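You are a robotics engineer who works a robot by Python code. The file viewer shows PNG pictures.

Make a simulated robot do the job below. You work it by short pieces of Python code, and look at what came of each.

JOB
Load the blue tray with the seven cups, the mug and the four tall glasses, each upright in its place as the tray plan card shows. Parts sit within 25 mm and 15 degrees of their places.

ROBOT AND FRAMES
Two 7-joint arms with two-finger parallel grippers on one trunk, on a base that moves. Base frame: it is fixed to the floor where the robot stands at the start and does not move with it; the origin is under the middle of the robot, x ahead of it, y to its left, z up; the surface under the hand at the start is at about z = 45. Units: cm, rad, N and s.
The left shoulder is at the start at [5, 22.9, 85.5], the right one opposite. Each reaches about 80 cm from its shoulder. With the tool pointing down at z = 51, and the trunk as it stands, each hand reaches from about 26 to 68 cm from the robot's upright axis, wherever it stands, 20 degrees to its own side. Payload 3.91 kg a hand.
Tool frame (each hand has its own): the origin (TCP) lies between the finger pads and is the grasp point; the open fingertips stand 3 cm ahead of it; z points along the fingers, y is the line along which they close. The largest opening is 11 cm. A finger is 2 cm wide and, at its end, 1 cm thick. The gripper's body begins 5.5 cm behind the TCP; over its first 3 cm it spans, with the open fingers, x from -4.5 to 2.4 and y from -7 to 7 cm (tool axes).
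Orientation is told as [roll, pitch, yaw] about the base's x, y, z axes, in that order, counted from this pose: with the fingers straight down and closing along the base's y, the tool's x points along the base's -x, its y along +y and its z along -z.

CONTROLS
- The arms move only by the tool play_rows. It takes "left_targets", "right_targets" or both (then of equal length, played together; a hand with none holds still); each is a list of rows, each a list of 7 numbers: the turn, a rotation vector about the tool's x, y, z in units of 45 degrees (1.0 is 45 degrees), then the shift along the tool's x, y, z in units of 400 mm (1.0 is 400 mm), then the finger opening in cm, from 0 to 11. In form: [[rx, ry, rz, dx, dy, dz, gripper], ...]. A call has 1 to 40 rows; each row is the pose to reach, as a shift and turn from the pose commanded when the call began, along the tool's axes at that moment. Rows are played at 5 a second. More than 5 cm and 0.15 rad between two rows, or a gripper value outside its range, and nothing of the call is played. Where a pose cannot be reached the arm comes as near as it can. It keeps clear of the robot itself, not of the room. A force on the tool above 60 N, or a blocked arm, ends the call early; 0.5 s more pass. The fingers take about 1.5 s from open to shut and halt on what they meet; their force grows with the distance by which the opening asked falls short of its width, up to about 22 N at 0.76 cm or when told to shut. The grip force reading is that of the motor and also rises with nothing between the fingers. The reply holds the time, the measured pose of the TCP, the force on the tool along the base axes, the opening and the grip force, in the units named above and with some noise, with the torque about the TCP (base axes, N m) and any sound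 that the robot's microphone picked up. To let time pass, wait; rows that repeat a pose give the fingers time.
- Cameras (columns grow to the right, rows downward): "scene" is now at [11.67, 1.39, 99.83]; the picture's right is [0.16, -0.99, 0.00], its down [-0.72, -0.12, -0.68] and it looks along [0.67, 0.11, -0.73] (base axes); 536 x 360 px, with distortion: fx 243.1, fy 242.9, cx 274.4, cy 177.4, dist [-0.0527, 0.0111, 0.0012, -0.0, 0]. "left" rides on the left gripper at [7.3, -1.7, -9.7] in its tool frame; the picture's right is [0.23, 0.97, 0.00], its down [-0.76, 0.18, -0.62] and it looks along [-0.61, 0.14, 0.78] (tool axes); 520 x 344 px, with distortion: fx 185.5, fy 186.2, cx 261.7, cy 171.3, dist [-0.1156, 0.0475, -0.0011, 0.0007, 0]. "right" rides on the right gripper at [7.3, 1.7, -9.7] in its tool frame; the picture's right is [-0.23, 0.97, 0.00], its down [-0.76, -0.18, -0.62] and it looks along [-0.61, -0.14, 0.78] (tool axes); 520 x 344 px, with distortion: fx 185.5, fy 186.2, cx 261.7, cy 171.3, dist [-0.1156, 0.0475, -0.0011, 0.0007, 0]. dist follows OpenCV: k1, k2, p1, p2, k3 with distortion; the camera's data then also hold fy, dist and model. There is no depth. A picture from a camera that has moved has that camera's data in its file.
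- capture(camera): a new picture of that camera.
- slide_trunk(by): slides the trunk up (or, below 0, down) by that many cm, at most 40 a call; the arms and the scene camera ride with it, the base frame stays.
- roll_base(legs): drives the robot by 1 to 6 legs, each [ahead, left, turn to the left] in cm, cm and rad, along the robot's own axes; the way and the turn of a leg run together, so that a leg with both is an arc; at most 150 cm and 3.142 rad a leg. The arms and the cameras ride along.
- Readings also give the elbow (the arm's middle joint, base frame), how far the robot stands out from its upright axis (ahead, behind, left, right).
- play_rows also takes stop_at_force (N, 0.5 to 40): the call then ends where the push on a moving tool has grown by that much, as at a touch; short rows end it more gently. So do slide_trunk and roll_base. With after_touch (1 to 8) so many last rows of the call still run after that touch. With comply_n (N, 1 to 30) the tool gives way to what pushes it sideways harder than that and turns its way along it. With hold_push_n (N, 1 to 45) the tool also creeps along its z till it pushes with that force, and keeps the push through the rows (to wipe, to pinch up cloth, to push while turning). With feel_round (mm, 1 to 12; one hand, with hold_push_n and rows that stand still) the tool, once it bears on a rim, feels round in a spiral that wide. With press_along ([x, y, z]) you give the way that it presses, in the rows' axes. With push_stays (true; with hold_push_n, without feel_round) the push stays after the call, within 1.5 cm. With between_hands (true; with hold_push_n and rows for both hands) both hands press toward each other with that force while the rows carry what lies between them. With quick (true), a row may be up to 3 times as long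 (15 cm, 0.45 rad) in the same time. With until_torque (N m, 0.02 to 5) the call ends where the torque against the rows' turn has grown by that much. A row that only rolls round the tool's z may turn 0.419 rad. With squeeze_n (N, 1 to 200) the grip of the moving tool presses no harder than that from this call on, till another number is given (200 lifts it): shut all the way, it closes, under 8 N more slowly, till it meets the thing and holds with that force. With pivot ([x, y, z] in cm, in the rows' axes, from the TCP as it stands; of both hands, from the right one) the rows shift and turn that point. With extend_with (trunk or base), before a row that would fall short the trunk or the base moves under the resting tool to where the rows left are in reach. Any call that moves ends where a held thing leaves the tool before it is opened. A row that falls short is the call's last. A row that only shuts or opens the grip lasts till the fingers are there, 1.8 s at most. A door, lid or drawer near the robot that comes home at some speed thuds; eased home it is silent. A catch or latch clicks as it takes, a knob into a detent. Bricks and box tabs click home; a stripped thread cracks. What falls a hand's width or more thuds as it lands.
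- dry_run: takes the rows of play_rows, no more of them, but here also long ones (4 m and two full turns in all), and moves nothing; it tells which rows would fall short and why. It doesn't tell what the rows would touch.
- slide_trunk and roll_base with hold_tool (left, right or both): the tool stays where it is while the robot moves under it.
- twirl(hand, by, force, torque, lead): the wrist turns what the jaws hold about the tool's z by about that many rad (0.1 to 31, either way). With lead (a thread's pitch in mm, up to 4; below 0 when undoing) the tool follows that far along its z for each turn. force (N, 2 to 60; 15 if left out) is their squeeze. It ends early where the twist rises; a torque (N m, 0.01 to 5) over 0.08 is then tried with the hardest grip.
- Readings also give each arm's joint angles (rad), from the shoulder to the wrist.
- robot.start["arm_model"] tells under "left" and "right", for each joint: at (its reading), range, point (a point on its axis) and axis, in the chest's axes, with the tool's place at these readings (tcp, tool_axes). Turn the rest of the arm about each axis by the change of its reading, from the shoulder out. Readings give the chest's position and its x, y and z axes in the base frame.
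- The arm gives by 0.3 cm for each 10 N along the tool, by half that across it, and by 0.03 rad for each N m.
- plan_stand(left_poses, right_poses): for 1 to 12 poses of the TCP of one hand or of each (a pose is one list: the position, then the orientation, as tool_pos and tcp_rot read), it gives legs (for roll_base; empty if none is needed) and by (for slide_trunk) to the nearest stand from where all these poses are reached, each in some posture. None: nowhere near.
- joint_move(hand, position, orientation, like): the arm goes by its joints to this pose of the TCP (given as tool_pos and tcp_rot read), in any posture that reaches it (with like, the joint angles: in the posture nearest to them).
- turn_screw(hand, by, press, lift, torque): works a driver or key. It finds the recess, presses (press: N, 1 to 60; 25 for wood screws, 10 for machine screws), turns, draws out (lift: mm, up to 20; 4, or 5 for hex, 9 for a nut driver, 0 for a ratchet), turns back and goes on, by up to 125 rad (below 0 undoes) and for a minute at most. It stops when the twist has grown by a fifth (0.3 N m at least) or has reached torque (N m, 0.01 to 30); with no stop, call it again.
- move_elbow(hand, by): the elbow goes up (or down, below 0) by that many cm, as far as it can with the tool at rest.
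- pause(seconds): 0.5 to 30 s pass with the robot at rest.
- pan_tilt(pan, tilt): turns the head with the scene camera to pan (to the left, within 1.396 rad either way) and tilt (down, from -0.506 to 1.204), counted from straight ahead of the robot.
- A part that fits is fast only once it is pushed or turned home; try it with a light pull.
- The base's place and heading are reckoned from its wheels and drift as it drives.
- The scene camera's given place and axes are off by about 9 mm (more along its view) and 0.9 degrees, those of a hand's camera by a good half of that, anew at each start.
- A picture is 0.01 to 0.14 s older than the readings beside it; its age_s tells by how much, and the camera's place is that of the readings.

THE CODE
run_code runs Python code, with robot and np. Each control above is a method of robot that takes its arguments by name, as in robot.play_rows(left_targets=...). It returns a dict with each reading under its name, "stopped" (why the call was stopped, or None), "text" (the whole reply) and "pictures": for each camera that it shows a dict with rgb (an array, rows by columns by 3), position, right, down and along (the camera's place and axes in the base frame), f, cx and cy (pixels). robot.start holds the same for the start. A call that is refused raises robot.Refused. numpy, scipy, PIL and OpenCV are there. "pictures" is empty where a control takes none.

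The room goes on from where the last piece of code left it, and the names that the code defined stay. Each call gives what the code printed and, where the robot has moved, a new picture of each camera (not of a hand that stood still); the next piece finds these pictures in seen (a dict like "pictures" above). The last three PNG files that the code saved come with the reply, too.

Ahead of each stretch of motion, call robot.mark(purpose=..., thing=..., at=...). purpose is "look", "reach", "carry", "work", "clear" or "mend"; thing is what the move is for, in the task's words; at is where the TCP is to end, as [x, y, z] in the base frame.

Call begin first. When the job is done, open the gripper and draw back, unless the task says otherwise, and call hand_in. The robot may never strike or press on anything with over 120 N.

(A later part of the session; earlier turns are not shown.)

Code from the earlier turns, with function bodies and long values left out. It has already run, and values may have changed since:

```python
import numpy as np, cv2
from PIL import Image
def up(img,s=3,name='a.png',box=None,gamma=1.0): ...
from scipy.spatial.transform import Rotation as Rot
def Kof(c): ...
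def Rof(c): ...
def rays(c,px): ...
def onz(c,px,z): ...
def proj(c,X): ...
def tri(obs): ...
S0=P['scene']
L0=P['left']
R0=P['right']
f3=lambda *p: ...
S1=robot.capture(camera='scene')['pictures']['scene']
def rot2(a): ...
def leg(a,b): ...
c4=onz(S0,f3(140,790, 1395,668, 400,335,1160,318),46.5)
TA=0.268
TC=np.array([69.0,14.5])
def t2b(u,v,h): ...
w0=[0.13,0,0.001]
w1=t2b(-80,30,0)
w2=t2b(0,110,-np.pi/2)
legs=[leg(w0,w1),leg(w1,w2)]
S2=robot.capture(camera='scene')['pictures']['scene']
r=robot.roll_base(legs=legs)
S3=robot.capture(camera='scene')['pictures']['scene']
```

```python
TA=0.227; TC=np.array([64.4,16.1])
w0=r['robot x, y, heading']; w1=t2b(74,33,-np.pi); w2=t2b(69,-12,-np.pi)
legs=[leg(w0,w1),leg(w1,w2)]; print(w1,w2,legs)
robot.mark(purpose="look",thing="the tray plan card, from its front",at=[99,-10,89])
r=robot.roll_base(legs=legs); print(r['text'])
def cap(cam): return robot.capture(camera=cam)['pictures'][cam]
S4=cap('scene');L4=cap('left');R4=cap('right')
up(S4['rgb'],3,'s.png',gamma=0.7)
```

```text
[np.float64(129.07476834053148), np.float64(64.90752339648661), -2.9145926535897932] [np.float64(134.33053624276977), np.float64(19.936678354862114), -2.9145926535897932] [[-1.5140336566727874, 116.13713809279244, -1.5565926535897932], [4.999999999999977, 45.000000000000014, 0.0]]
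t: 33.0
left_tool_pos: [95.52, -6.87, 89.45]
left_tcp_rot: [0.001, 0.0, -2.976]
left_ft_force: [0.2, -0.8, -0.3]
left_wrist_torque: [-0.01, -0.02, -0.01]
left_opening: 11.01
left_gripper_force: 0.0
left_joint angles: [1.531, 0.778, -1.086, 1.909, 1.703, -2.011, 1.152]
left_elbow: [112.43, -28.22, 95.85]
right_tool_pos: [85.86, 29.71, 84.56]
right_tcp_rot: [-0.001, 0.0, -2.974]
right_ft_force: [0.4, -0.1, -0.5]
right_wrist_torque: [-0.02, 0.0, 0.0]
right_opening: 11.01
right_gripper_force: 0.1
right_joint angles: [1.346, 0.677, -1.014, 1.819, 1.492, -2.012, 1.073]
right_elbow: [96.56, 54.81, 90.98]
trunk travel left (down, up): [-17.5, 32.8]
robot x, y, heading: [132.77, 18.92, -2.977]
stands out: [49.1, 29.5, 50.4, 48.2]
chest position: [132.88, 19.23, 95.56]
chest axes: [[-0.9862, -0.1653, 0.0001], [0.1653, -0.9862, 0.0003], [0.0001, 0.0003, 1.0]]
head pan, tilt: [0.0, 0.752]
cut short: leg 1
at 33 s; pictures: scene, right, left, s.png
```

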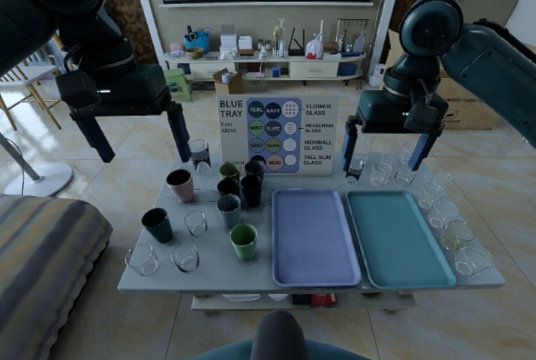

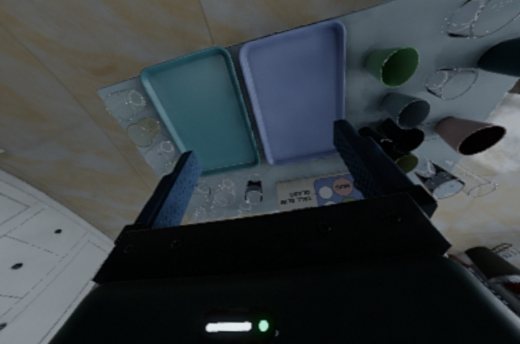

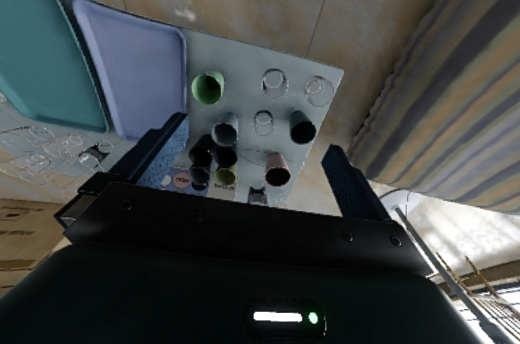

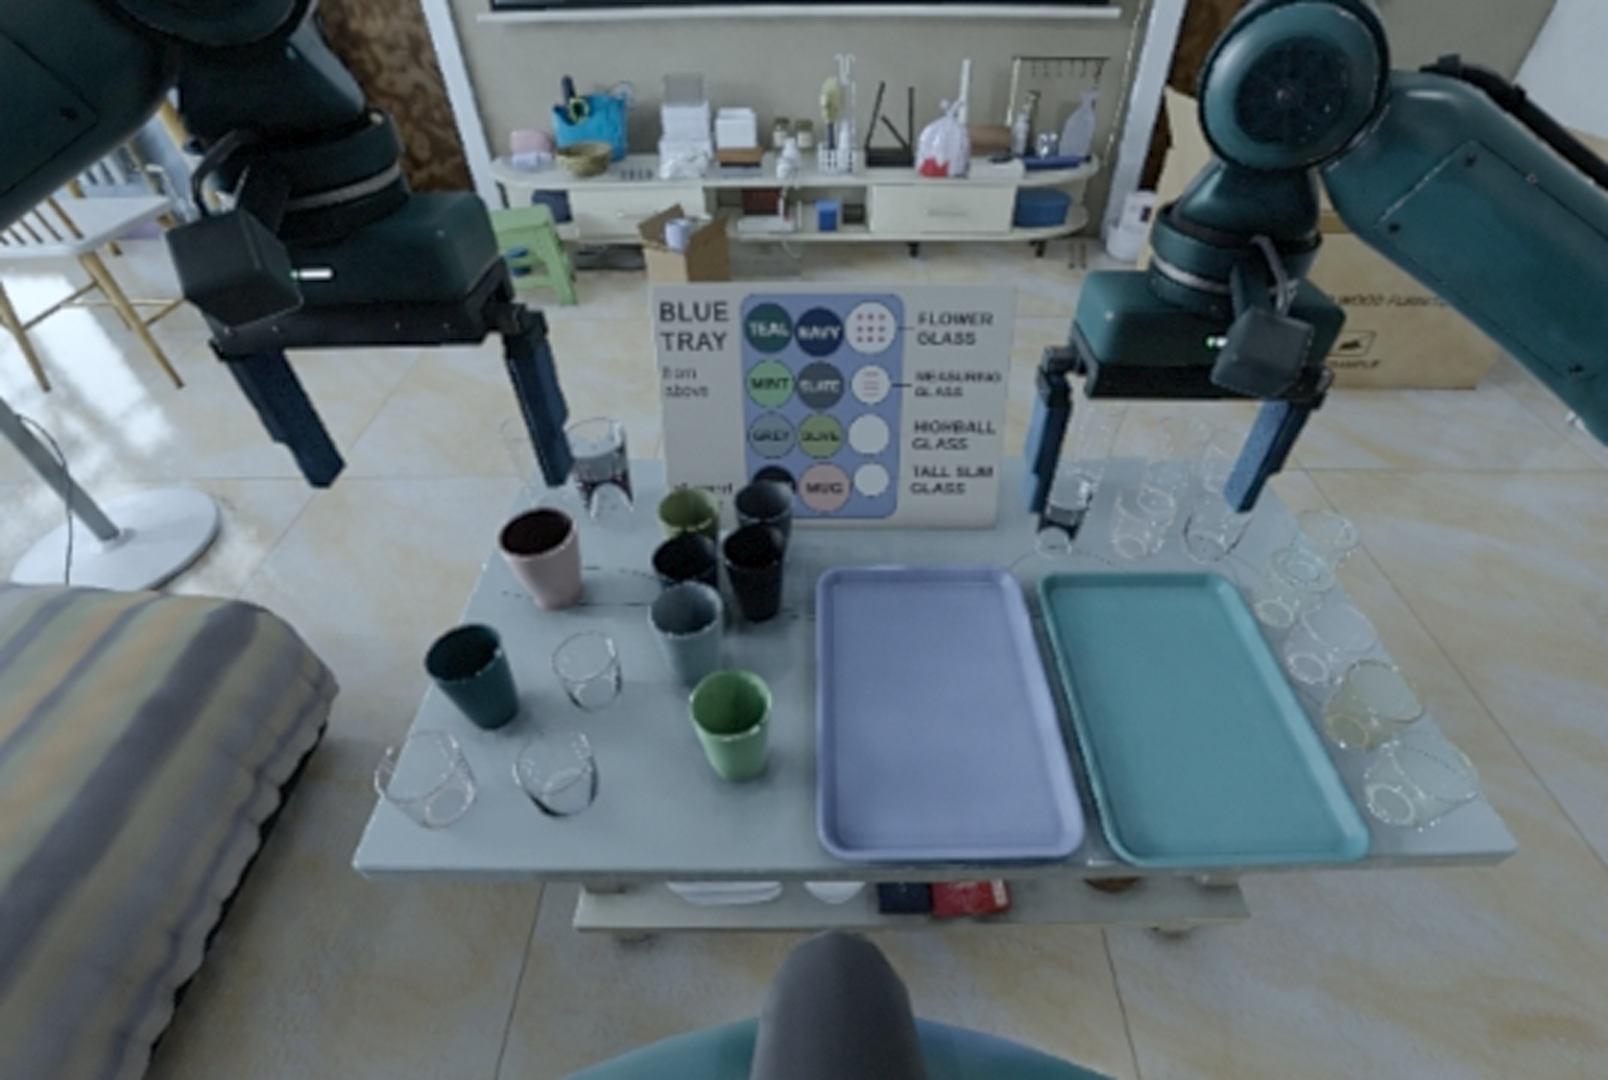

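```python
def capavg(cam,n=8):
    cs=[cap(cam) for i in range(n)]
    c=dict(cs[0]); A=np.mean([x['rgb'].astype(float) for x in cs],0)
    c['avg']=A; c['rgb']=np.clip(A+0.5,0,255).astype(np.uint8)
    for k in('position','right','down','along'): c[k]=np.mean([x[k] for x in cs],0)
    return c
S4=capavg('scene',10);L4=capavg('left',10);R4=capavg('right',10)
def zoom(c,box,s,name,gamma=0.7,stretch=False,grid=0):
    a=c.get('avg',c['rgb']).astype(np.float32)[box[1]:box[3],box[0]:box[2]]
    a=cv2.resize(a,None,fx=s,fy=s,interpolation=cv2.INTER_LANCZOS4)
    if stretch:
        lo,hi=np.percentile(a,0.5),np.percentile(a,99.7); a=(a-lo)/(hi-lo)*255
    a=np.ascontiguousarray((255*(np.clip(a,0,255)/255.0)**gamma).astype(np.uint8))
    if grid:
        for x in range(-(-box[0]//grid)*grid,box[2],grid):
            X=int((x-box[0]+0.5)*s); cv2.line(a,(X,0),(X,8),(255,255,0),1); cv2.putText(a,str(x),(X+2,20),0,0.4,(255,255,0),1)
        for y in range(-(-box[1]//grid)*grid,box[3],grid):
            Y=int((y-box[1]+0.5)*s); cv2.line(a,(0,Y),(8,Y),(255,255,0),1); cv2.putText(a,str(y),(10,Y+4),0,0.4,(255,255,0),1)
    if name: Image.fromarray(a).save(name)
    return a
zoom(S4,(205,88,350,185),10,'a.png',0.8,True)
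zoom(S4,(115,130,280,290),8,'b.png',0.6,True,10)
zoom(S4,(335,125,505,290),8,'c.png',1.0,True,10)
```

```text
at 33 s; pictures: a.png, b.png, c.png
```

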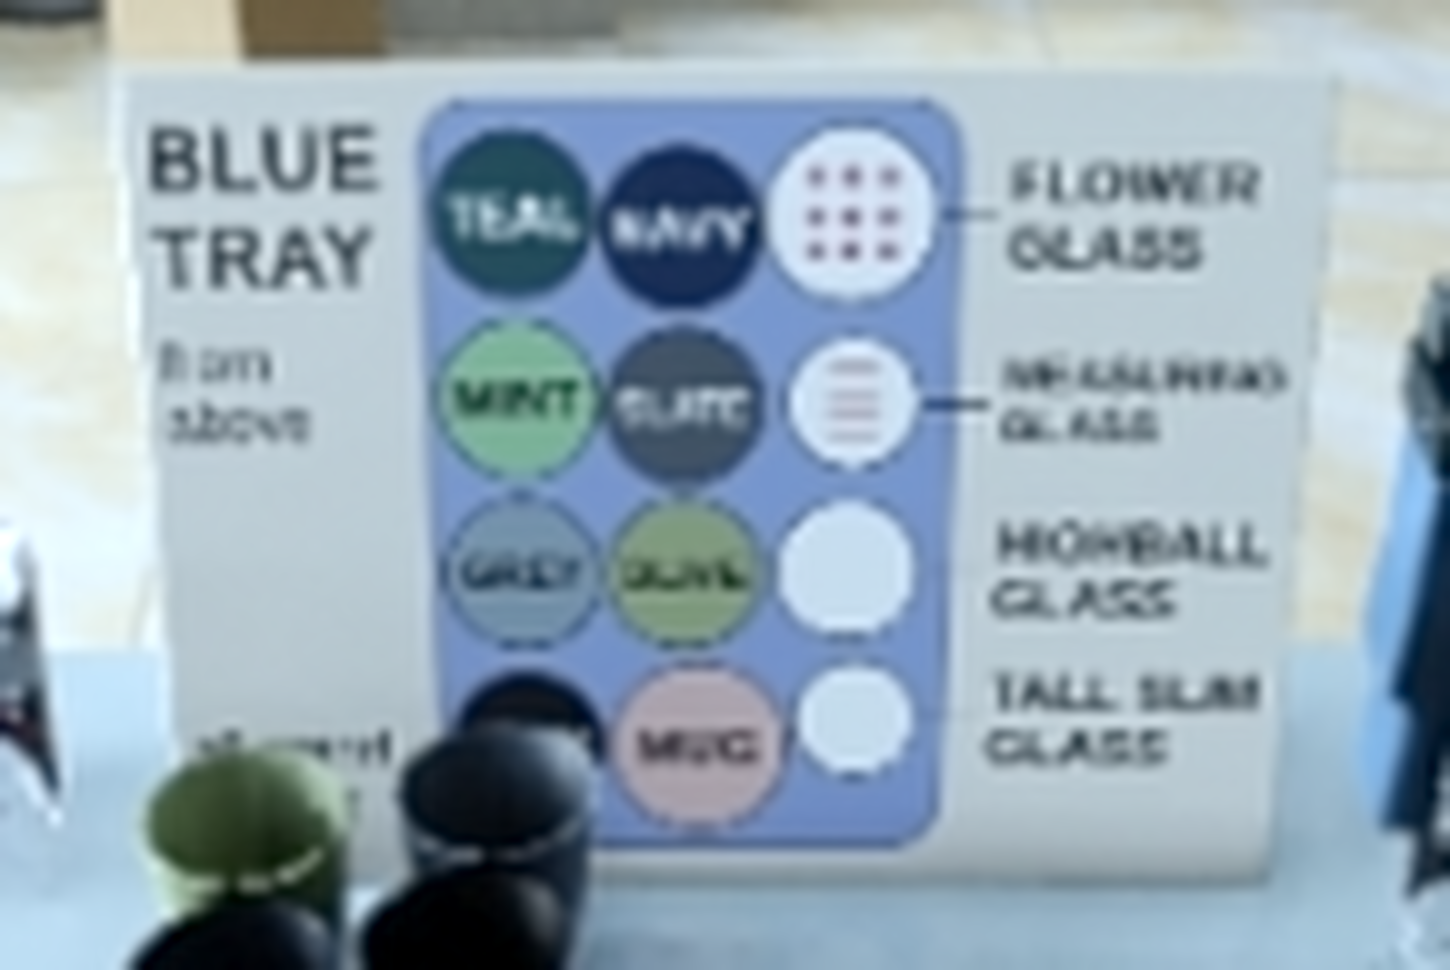

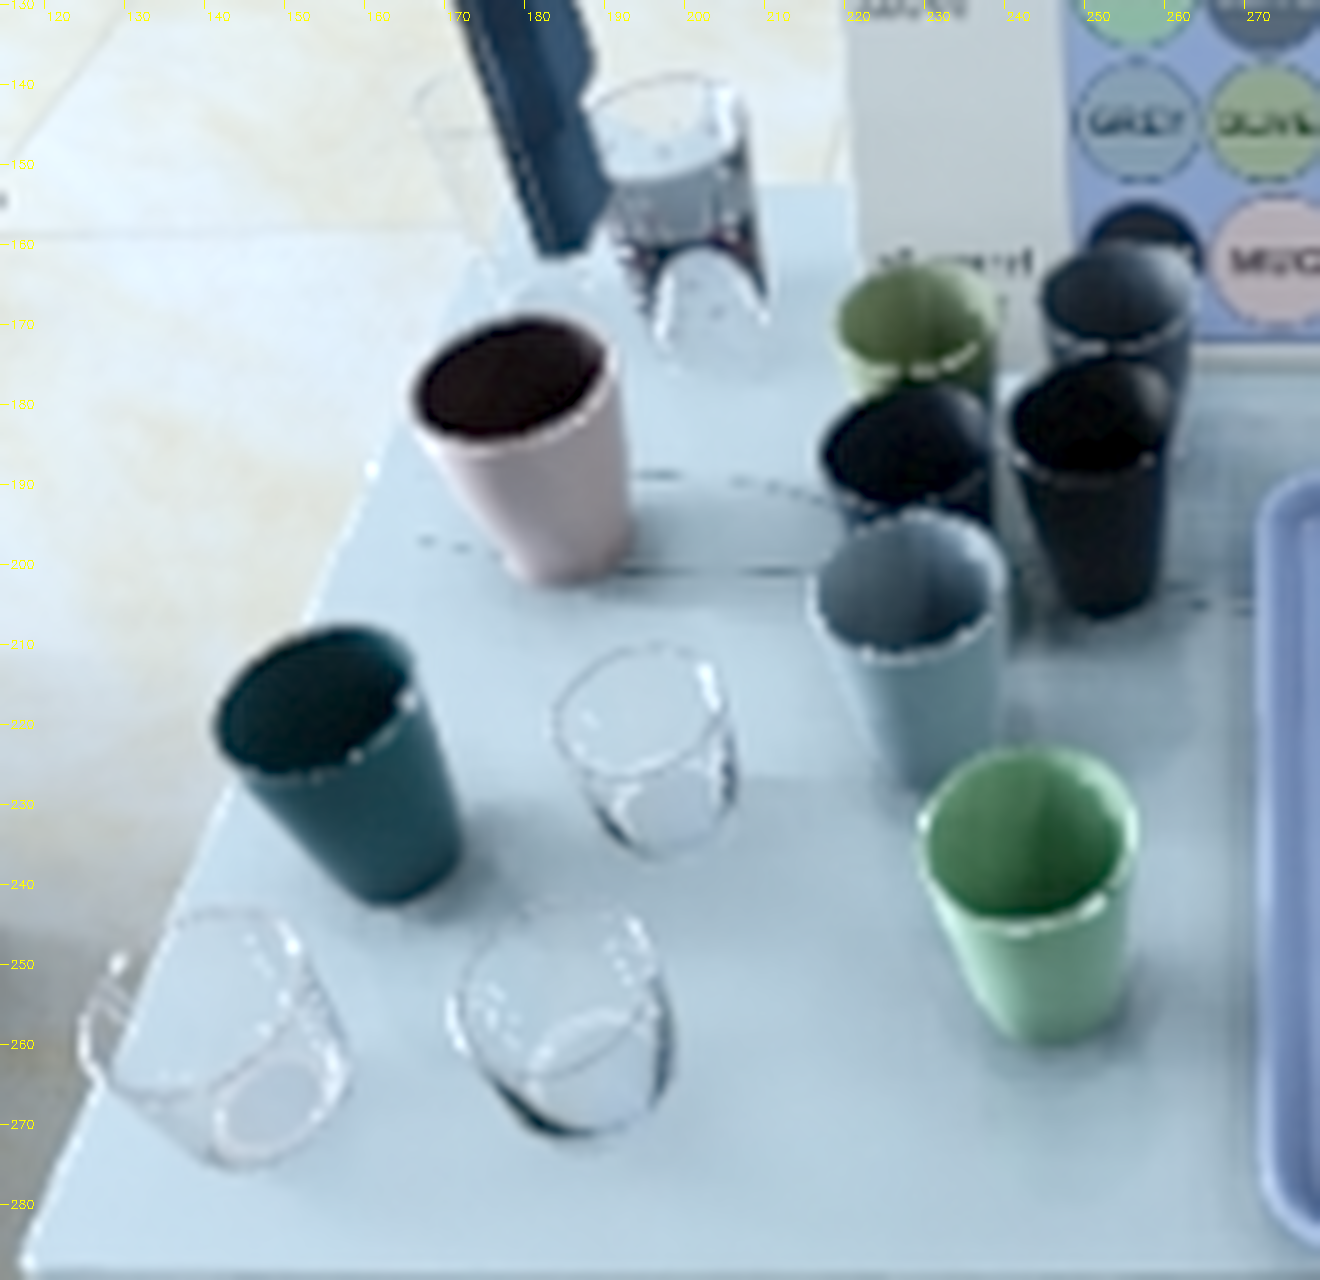

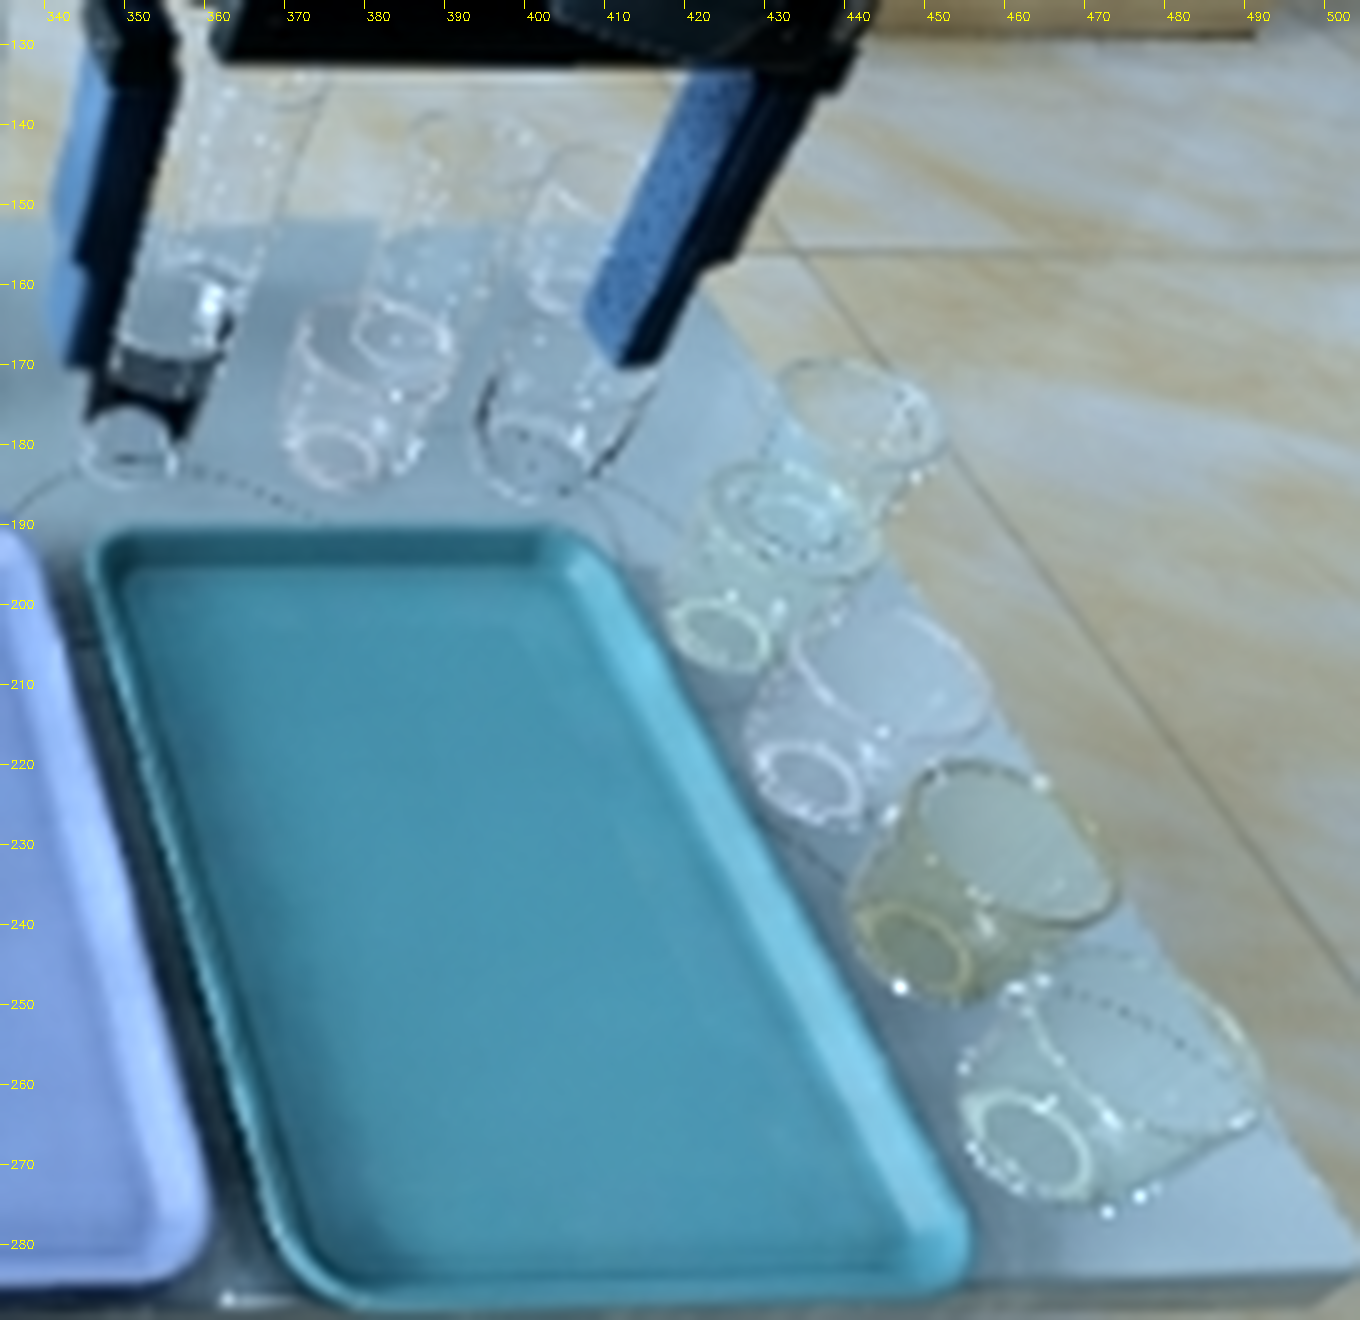

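```python
zoom(L4,(150,40,350,220),7,'a.png',0.55,True,10)
a=zoom(R4,(180,90,510,230),5,None,0.55,True,10); Image.fromarray(a).save('b.png')
zoom(S3,(210,50,350,230),7,'c.png',0.8,True,10)
```

```text
at 33 s; pictures: a.png, b.png, c.png
```

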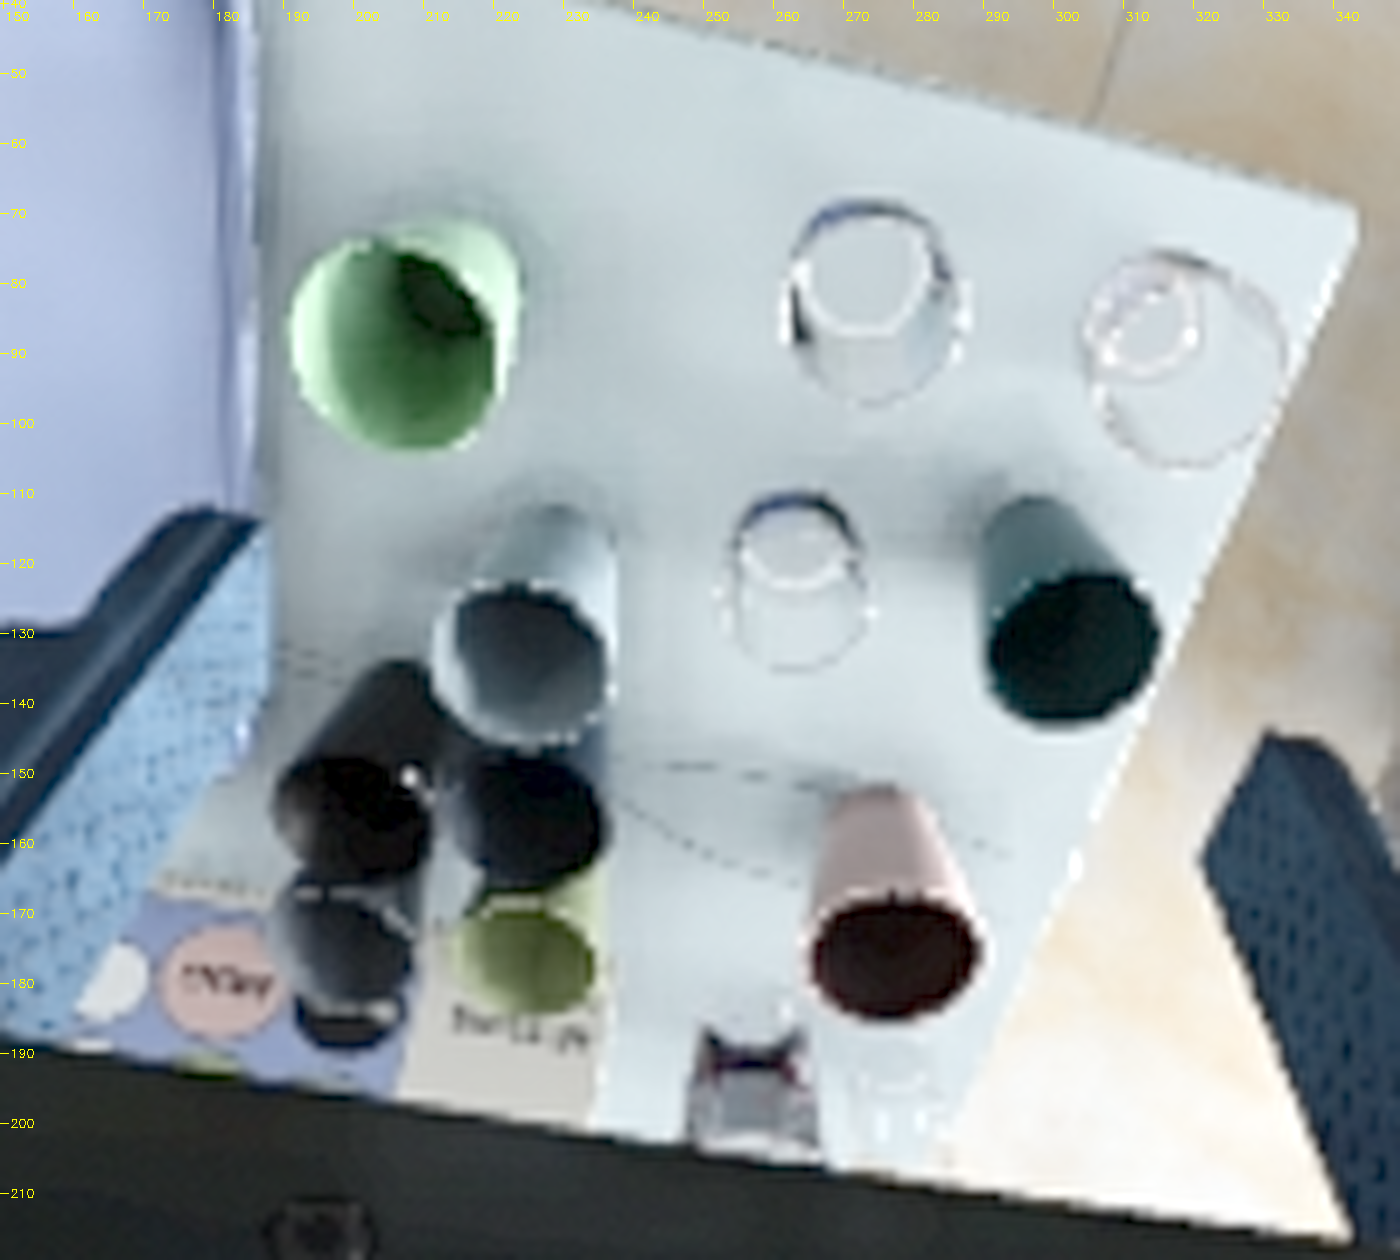

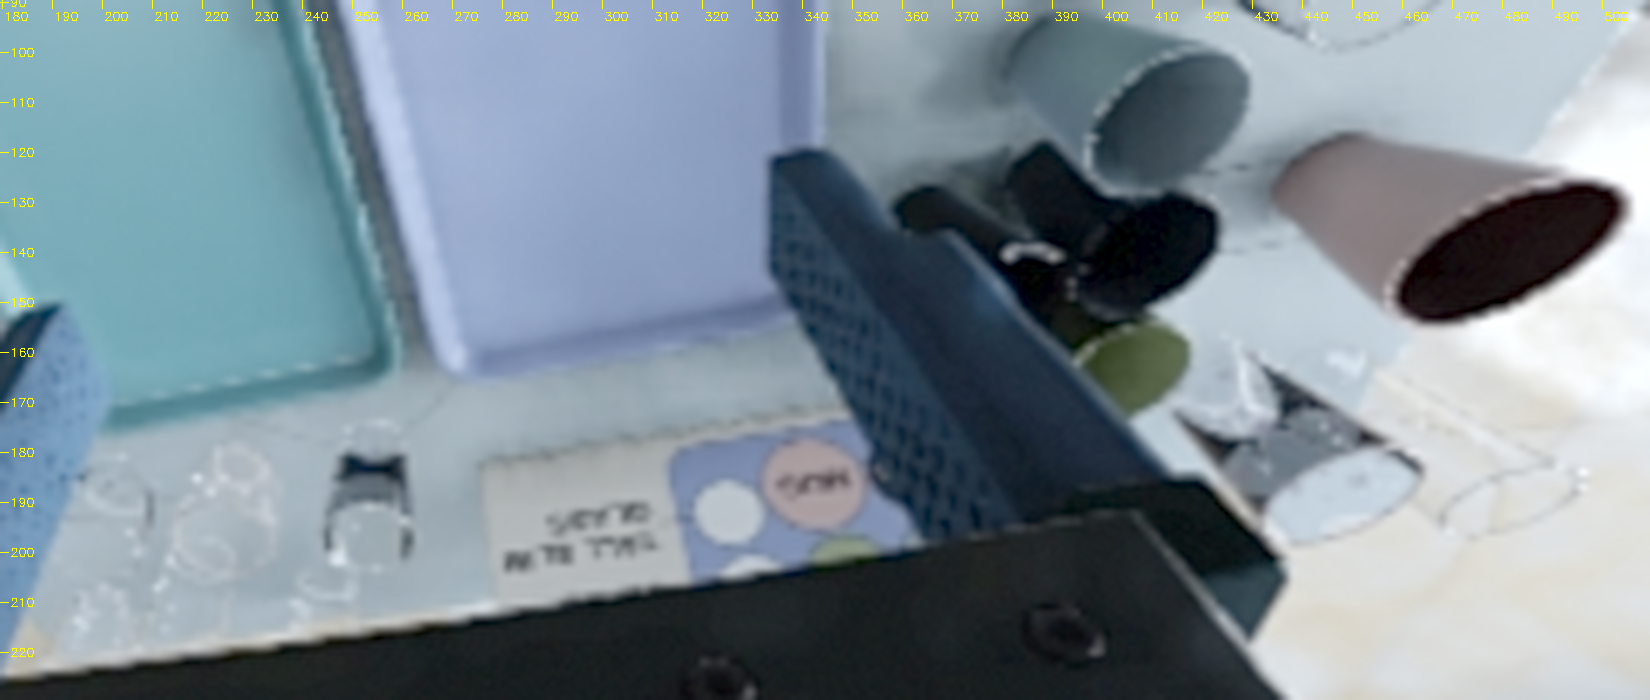

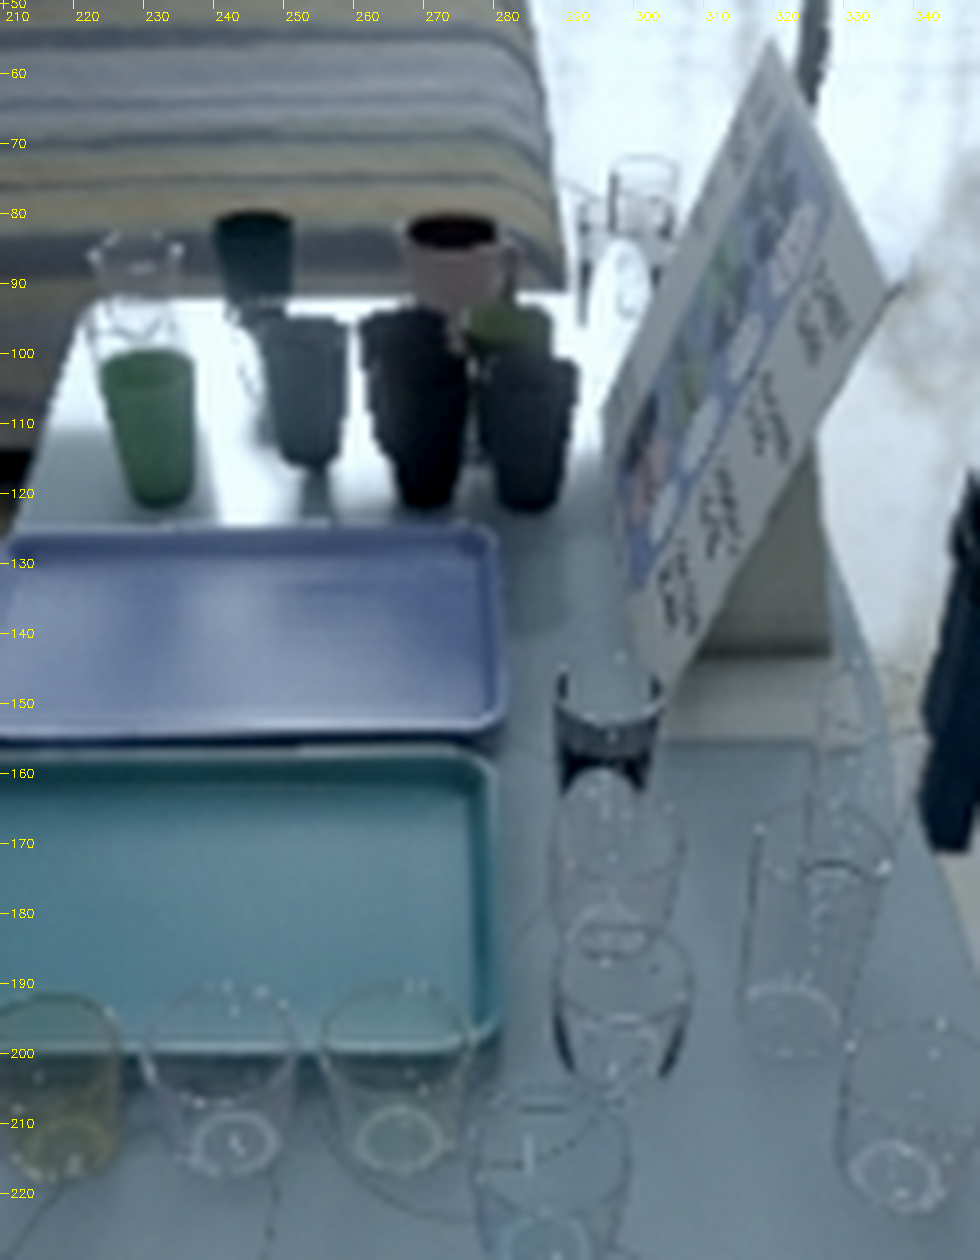

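```python
R0T=np.diag([-1.,1,-1])
def Rtool(rpy): return Rot.from_euler('xyz',rpy).as_matrix()@R0T
def rpy_of(R): return Rot.from_matrix(R@R0T).as_euler('xyz')
st=r
WB=np.array([132.77,18.92,-2.977])   # working frame = robot frame at this stand
def Rz(a): return Rot.from_euler('z',a).as_matrix()
def b2w(p): return (np.array(p,float)-np.array([WB[0],WB[1],0]))@Rz(WB[2])
def w2b(p): return np.array(p,float)@Rz(WB[2]).T+np.array([WB[0],WB[1],0])
def camW(c):
    d=dict(c); d['position']=b2w(c['position'])
    for k in('right','down','along'): d[k]=np.array(c[k])@Rz(WB[2])
    return d
def toolW(st,h): return b2w(st[h+'_tool_pos']), Rz(WB[2]).T@Rtool(st[h+'_tcp_rot'])
s4,l4,r4=camW(S4),camW(L4),camW(R4)
for h,c in(('left',l4),('right',r4)):
    p,R=toolW(st,h); print(h,p,rpy_of(R),(c['position']-p)@R,Rof(c)@R)
print(s4['position'])
def overlay(c,box,s,name,curves=(),pts=(),gamma=0.7,stretch=True,grid=10):
    a=zoom(c,box,s,None,gamma,stretch,grid)
    for cv in curves:
        col=(255,0,0)
        if isinstance(cv,tuple): cv,col=cv
        q=(proj(c,cv)-np.array(box[:2])+0.5)*s-0.5
        q=q[np.isfinite(q).all(1)&(np.abs(q)<1e4).all(1)]
        if len(q)>1: cv2.polylines(a,[np.round(q*16).astype(np.int32)],False,col,1,cv2.LINE_AA,4)
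    for p in pts:
        q=(np.array(p)-np.array(box[:2])+0.5)*s-0.5
        cv2.circle(a,(int(round(q[0])),int(round(q[1]))),2,(255,255,0),-1)
    if name: Image.fromarray(a).save(name)
    return a
def fingers(p,R,op):
    out=[]
    for sg in(1,-1):
        y=sg*op/2;y2=sg*(op/2+1)
        out.append(np.array([[1,y,-5.5],[1,y,3],[-1,y,3],[-1,y,-5.5]])@R.T+p)
        out.append(np.array([[1,y,3],[1,y2,3],[-1,y2,3],[-1,y,3]])@R.T+p)
    return out
FL=fingers(*toolW(st,'left'),11);FR=fingers(*toolW(st,'right'),11)
a=overlay(s4,(60,90,200,175),9,None,FL,gamma=0.5);b=overlay(s4,(320,95,460,180),9,None,FR,gamma=0.5)
Image.fromarray(np.vstack([a,b])).save('a.png')
overlay(l4,(100,100,400,230),5,'b.png',FL,gamma=0.5)
overlay(r4,(120,105,420,235),5,'c.png',FR,gamma=0.5);
```

```text
left [40.97 19.34 89.45] [0. 0. 0.] [ 7.33 -1.65 -9.66] [[ 0.23  0.97  0.  ]
 [-0.76  0.18 -0.62]
 [-0.61  0.14  0.78]]
right [ 44.51 -18.33  84.56] [-0.  0.  0.] [ 7.14  1.77 -9.76] [[-0.23  0.97 -0.  ]
 [-0.76 -0.18 -0.62]
 [-0.61 -0.14  0.78]]
[ 12.04  -0.32 110.39]
at 33 s; pictures: a.png, b.png, c.png
```

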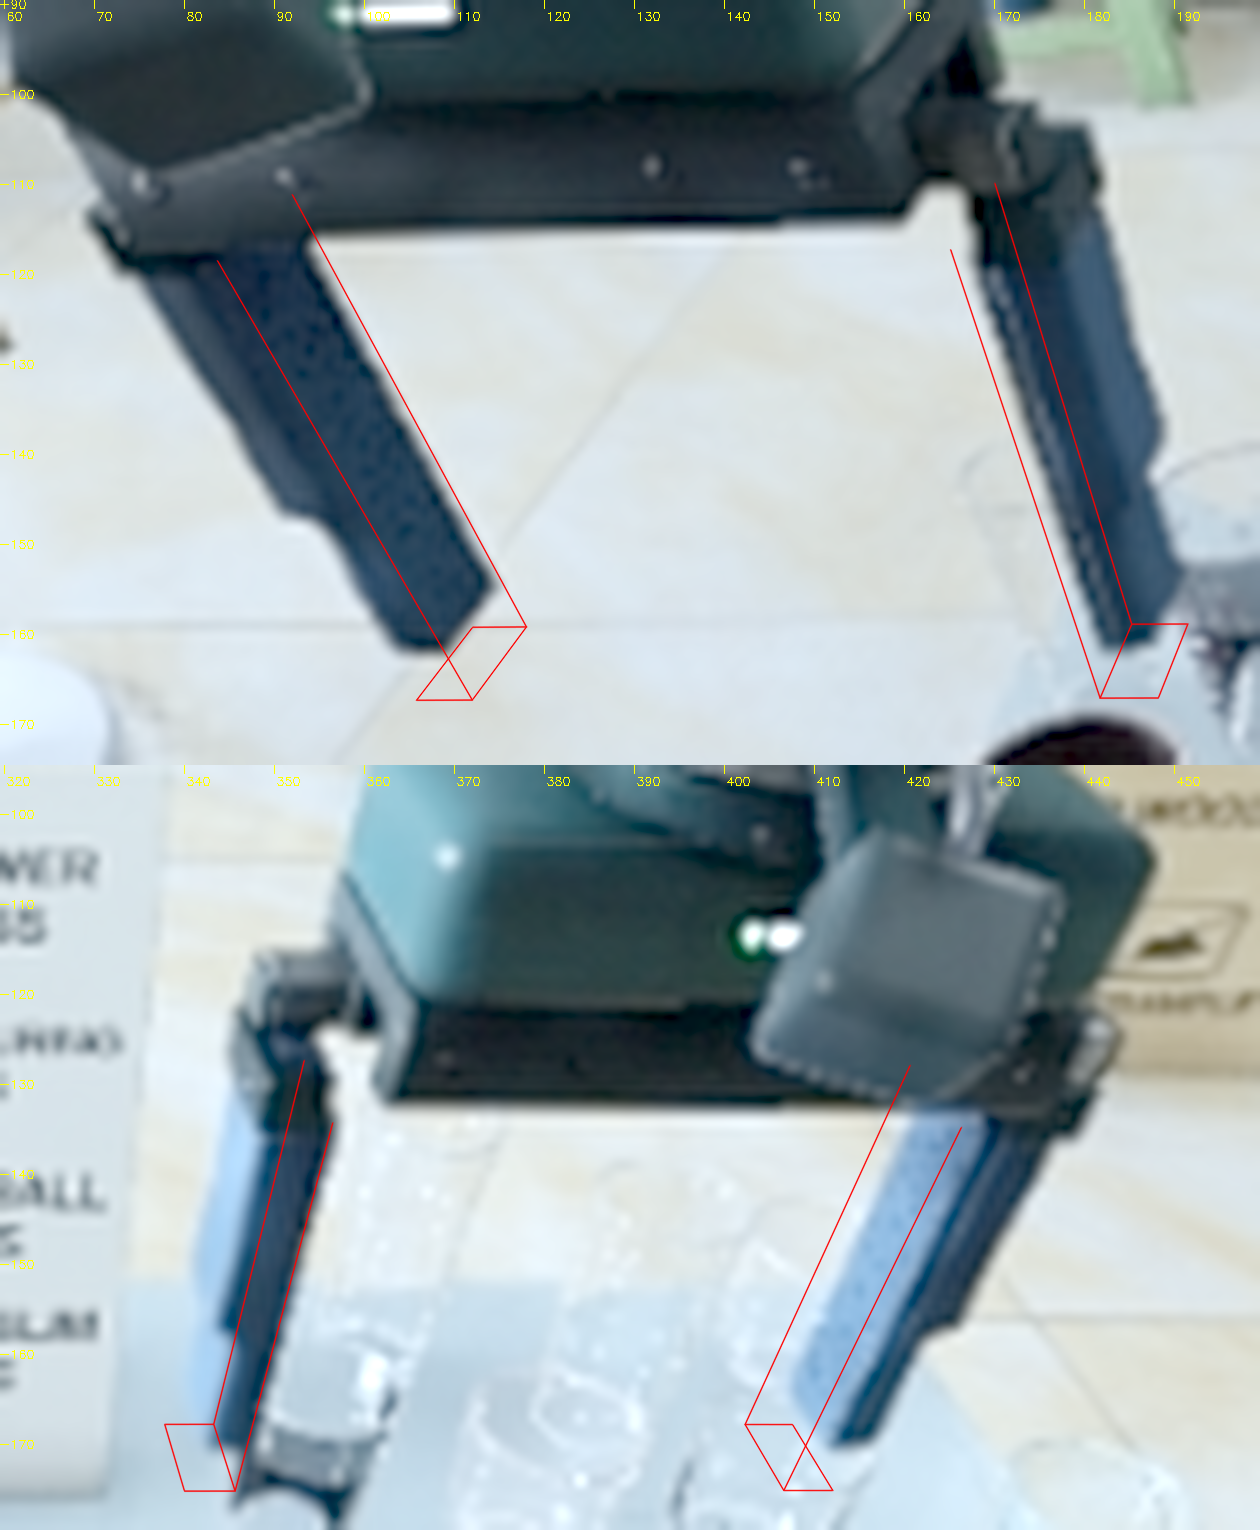

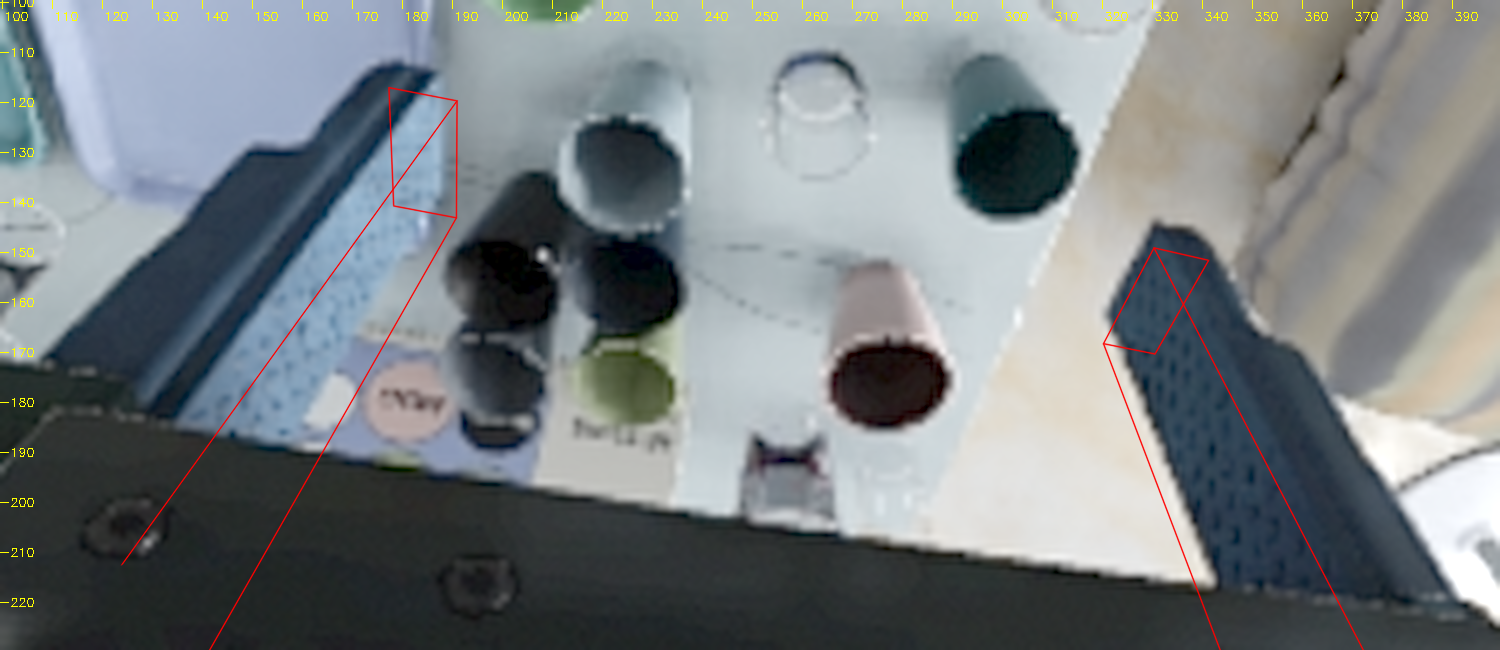

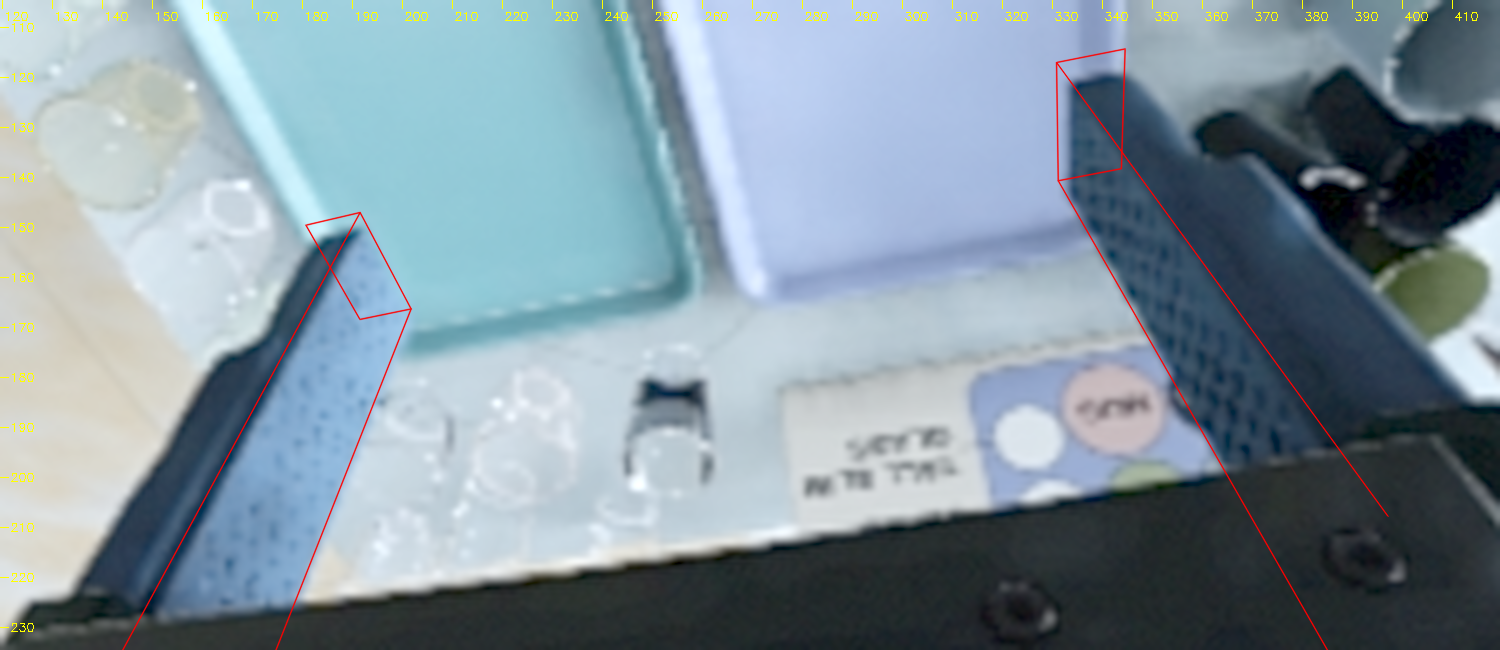

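```python
from scipy.optimize import least_squares
def zp(box,s,*p): return (np.array(p,float).reshape(-1,2)+0.5)/s-0.5+np.array(box[:2])
bS=(115,130);bL=(150,40);bR=(180,90)
cen={'mint':(zp(bS,8,1028,838),zp(bL,7,393,347)),'grey':(zp(bS,8,908,587),zp(bL,7,524,665)),
'teal':(zp(bS,8,315,704),zp(bL,7,1073,650)),'mug':(zp(bS,8,511,381),zp(bL,7,895,960)),
'navy':(zp(bS,8,907,446),zp(bL,7,530,823)),'black':(zp(bS,8,1090,417),zp(bL,7,354,820)),
'olive':(zp(bS,8,917,319),zp(bL,7,526,957)),'slate':(zp(bS,8,1117,295),zp(bL,7,346,940))}
for k,(a,b) in cen.items(): print(k,*tri([(s4,a[0]),(l4,b[0])]))
print(onz(s4,f3(815,862,1090,858,818,567,1020,567),47.5))
print(onz(s4,f3(353,867,1518,850,545,460,1262,457),45.5))
a=zoom(l4,(0,0,220,160),6,'a.png',0.7,True,10)
a=zoom(r4,(90,0,520,180),3.5,'b.png',0.6,True,20)
a=zoom(s4,(255,175,375,300),9,'c.png',0.8,True,10)
```

```text
mint [46.86  7.94 57.66] [array([-1.1,  1.2]), array([-1.4,  1.2])]
grey [56.91 13.18 57.98] [array([-1.2,  1.5]), array([-1.6,  1.5])]
teal [50.79 31.49 59.66] [array([-0.5,  0.2]), array([-0.5,  0.2])]
mug [64.68 28.91 60.81] [array([-1.2,  1.2]), array([-1.5,  1.1])]
navy [63.56 14.14 58.24] [array([-1.2,  1.8]), array([-1.7,  1.8])]
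black [65.23  7.34 58.01] [array([-1.1,  2.1]), array([-1.7,  2. ])]
olive [70.27 14.68 58.52] [array([-1.2,  2.2]), array([-1.8,  2.2])]
slate [72.14  6.88 57.8 ] [array([-1.5,  3. ]), array([-2.3,  3. ])]
[[ 38.05   0.51  47.5 ]
 [ 38.24 -23.26  47.5 ]
 [ 73.39   0.5   47.5 ]
 [ 73.39 -23.89  47.5 ]]
[[ 37.87  41.78  45.5 ]
 [ 38.98 -64.05  45.5 ]
 [ 97.32  40.95  45.5 ]
 [ 98.36 -65.89  45.5 ]]
at 33 s; pictures: a.png, b.png, c.png
```

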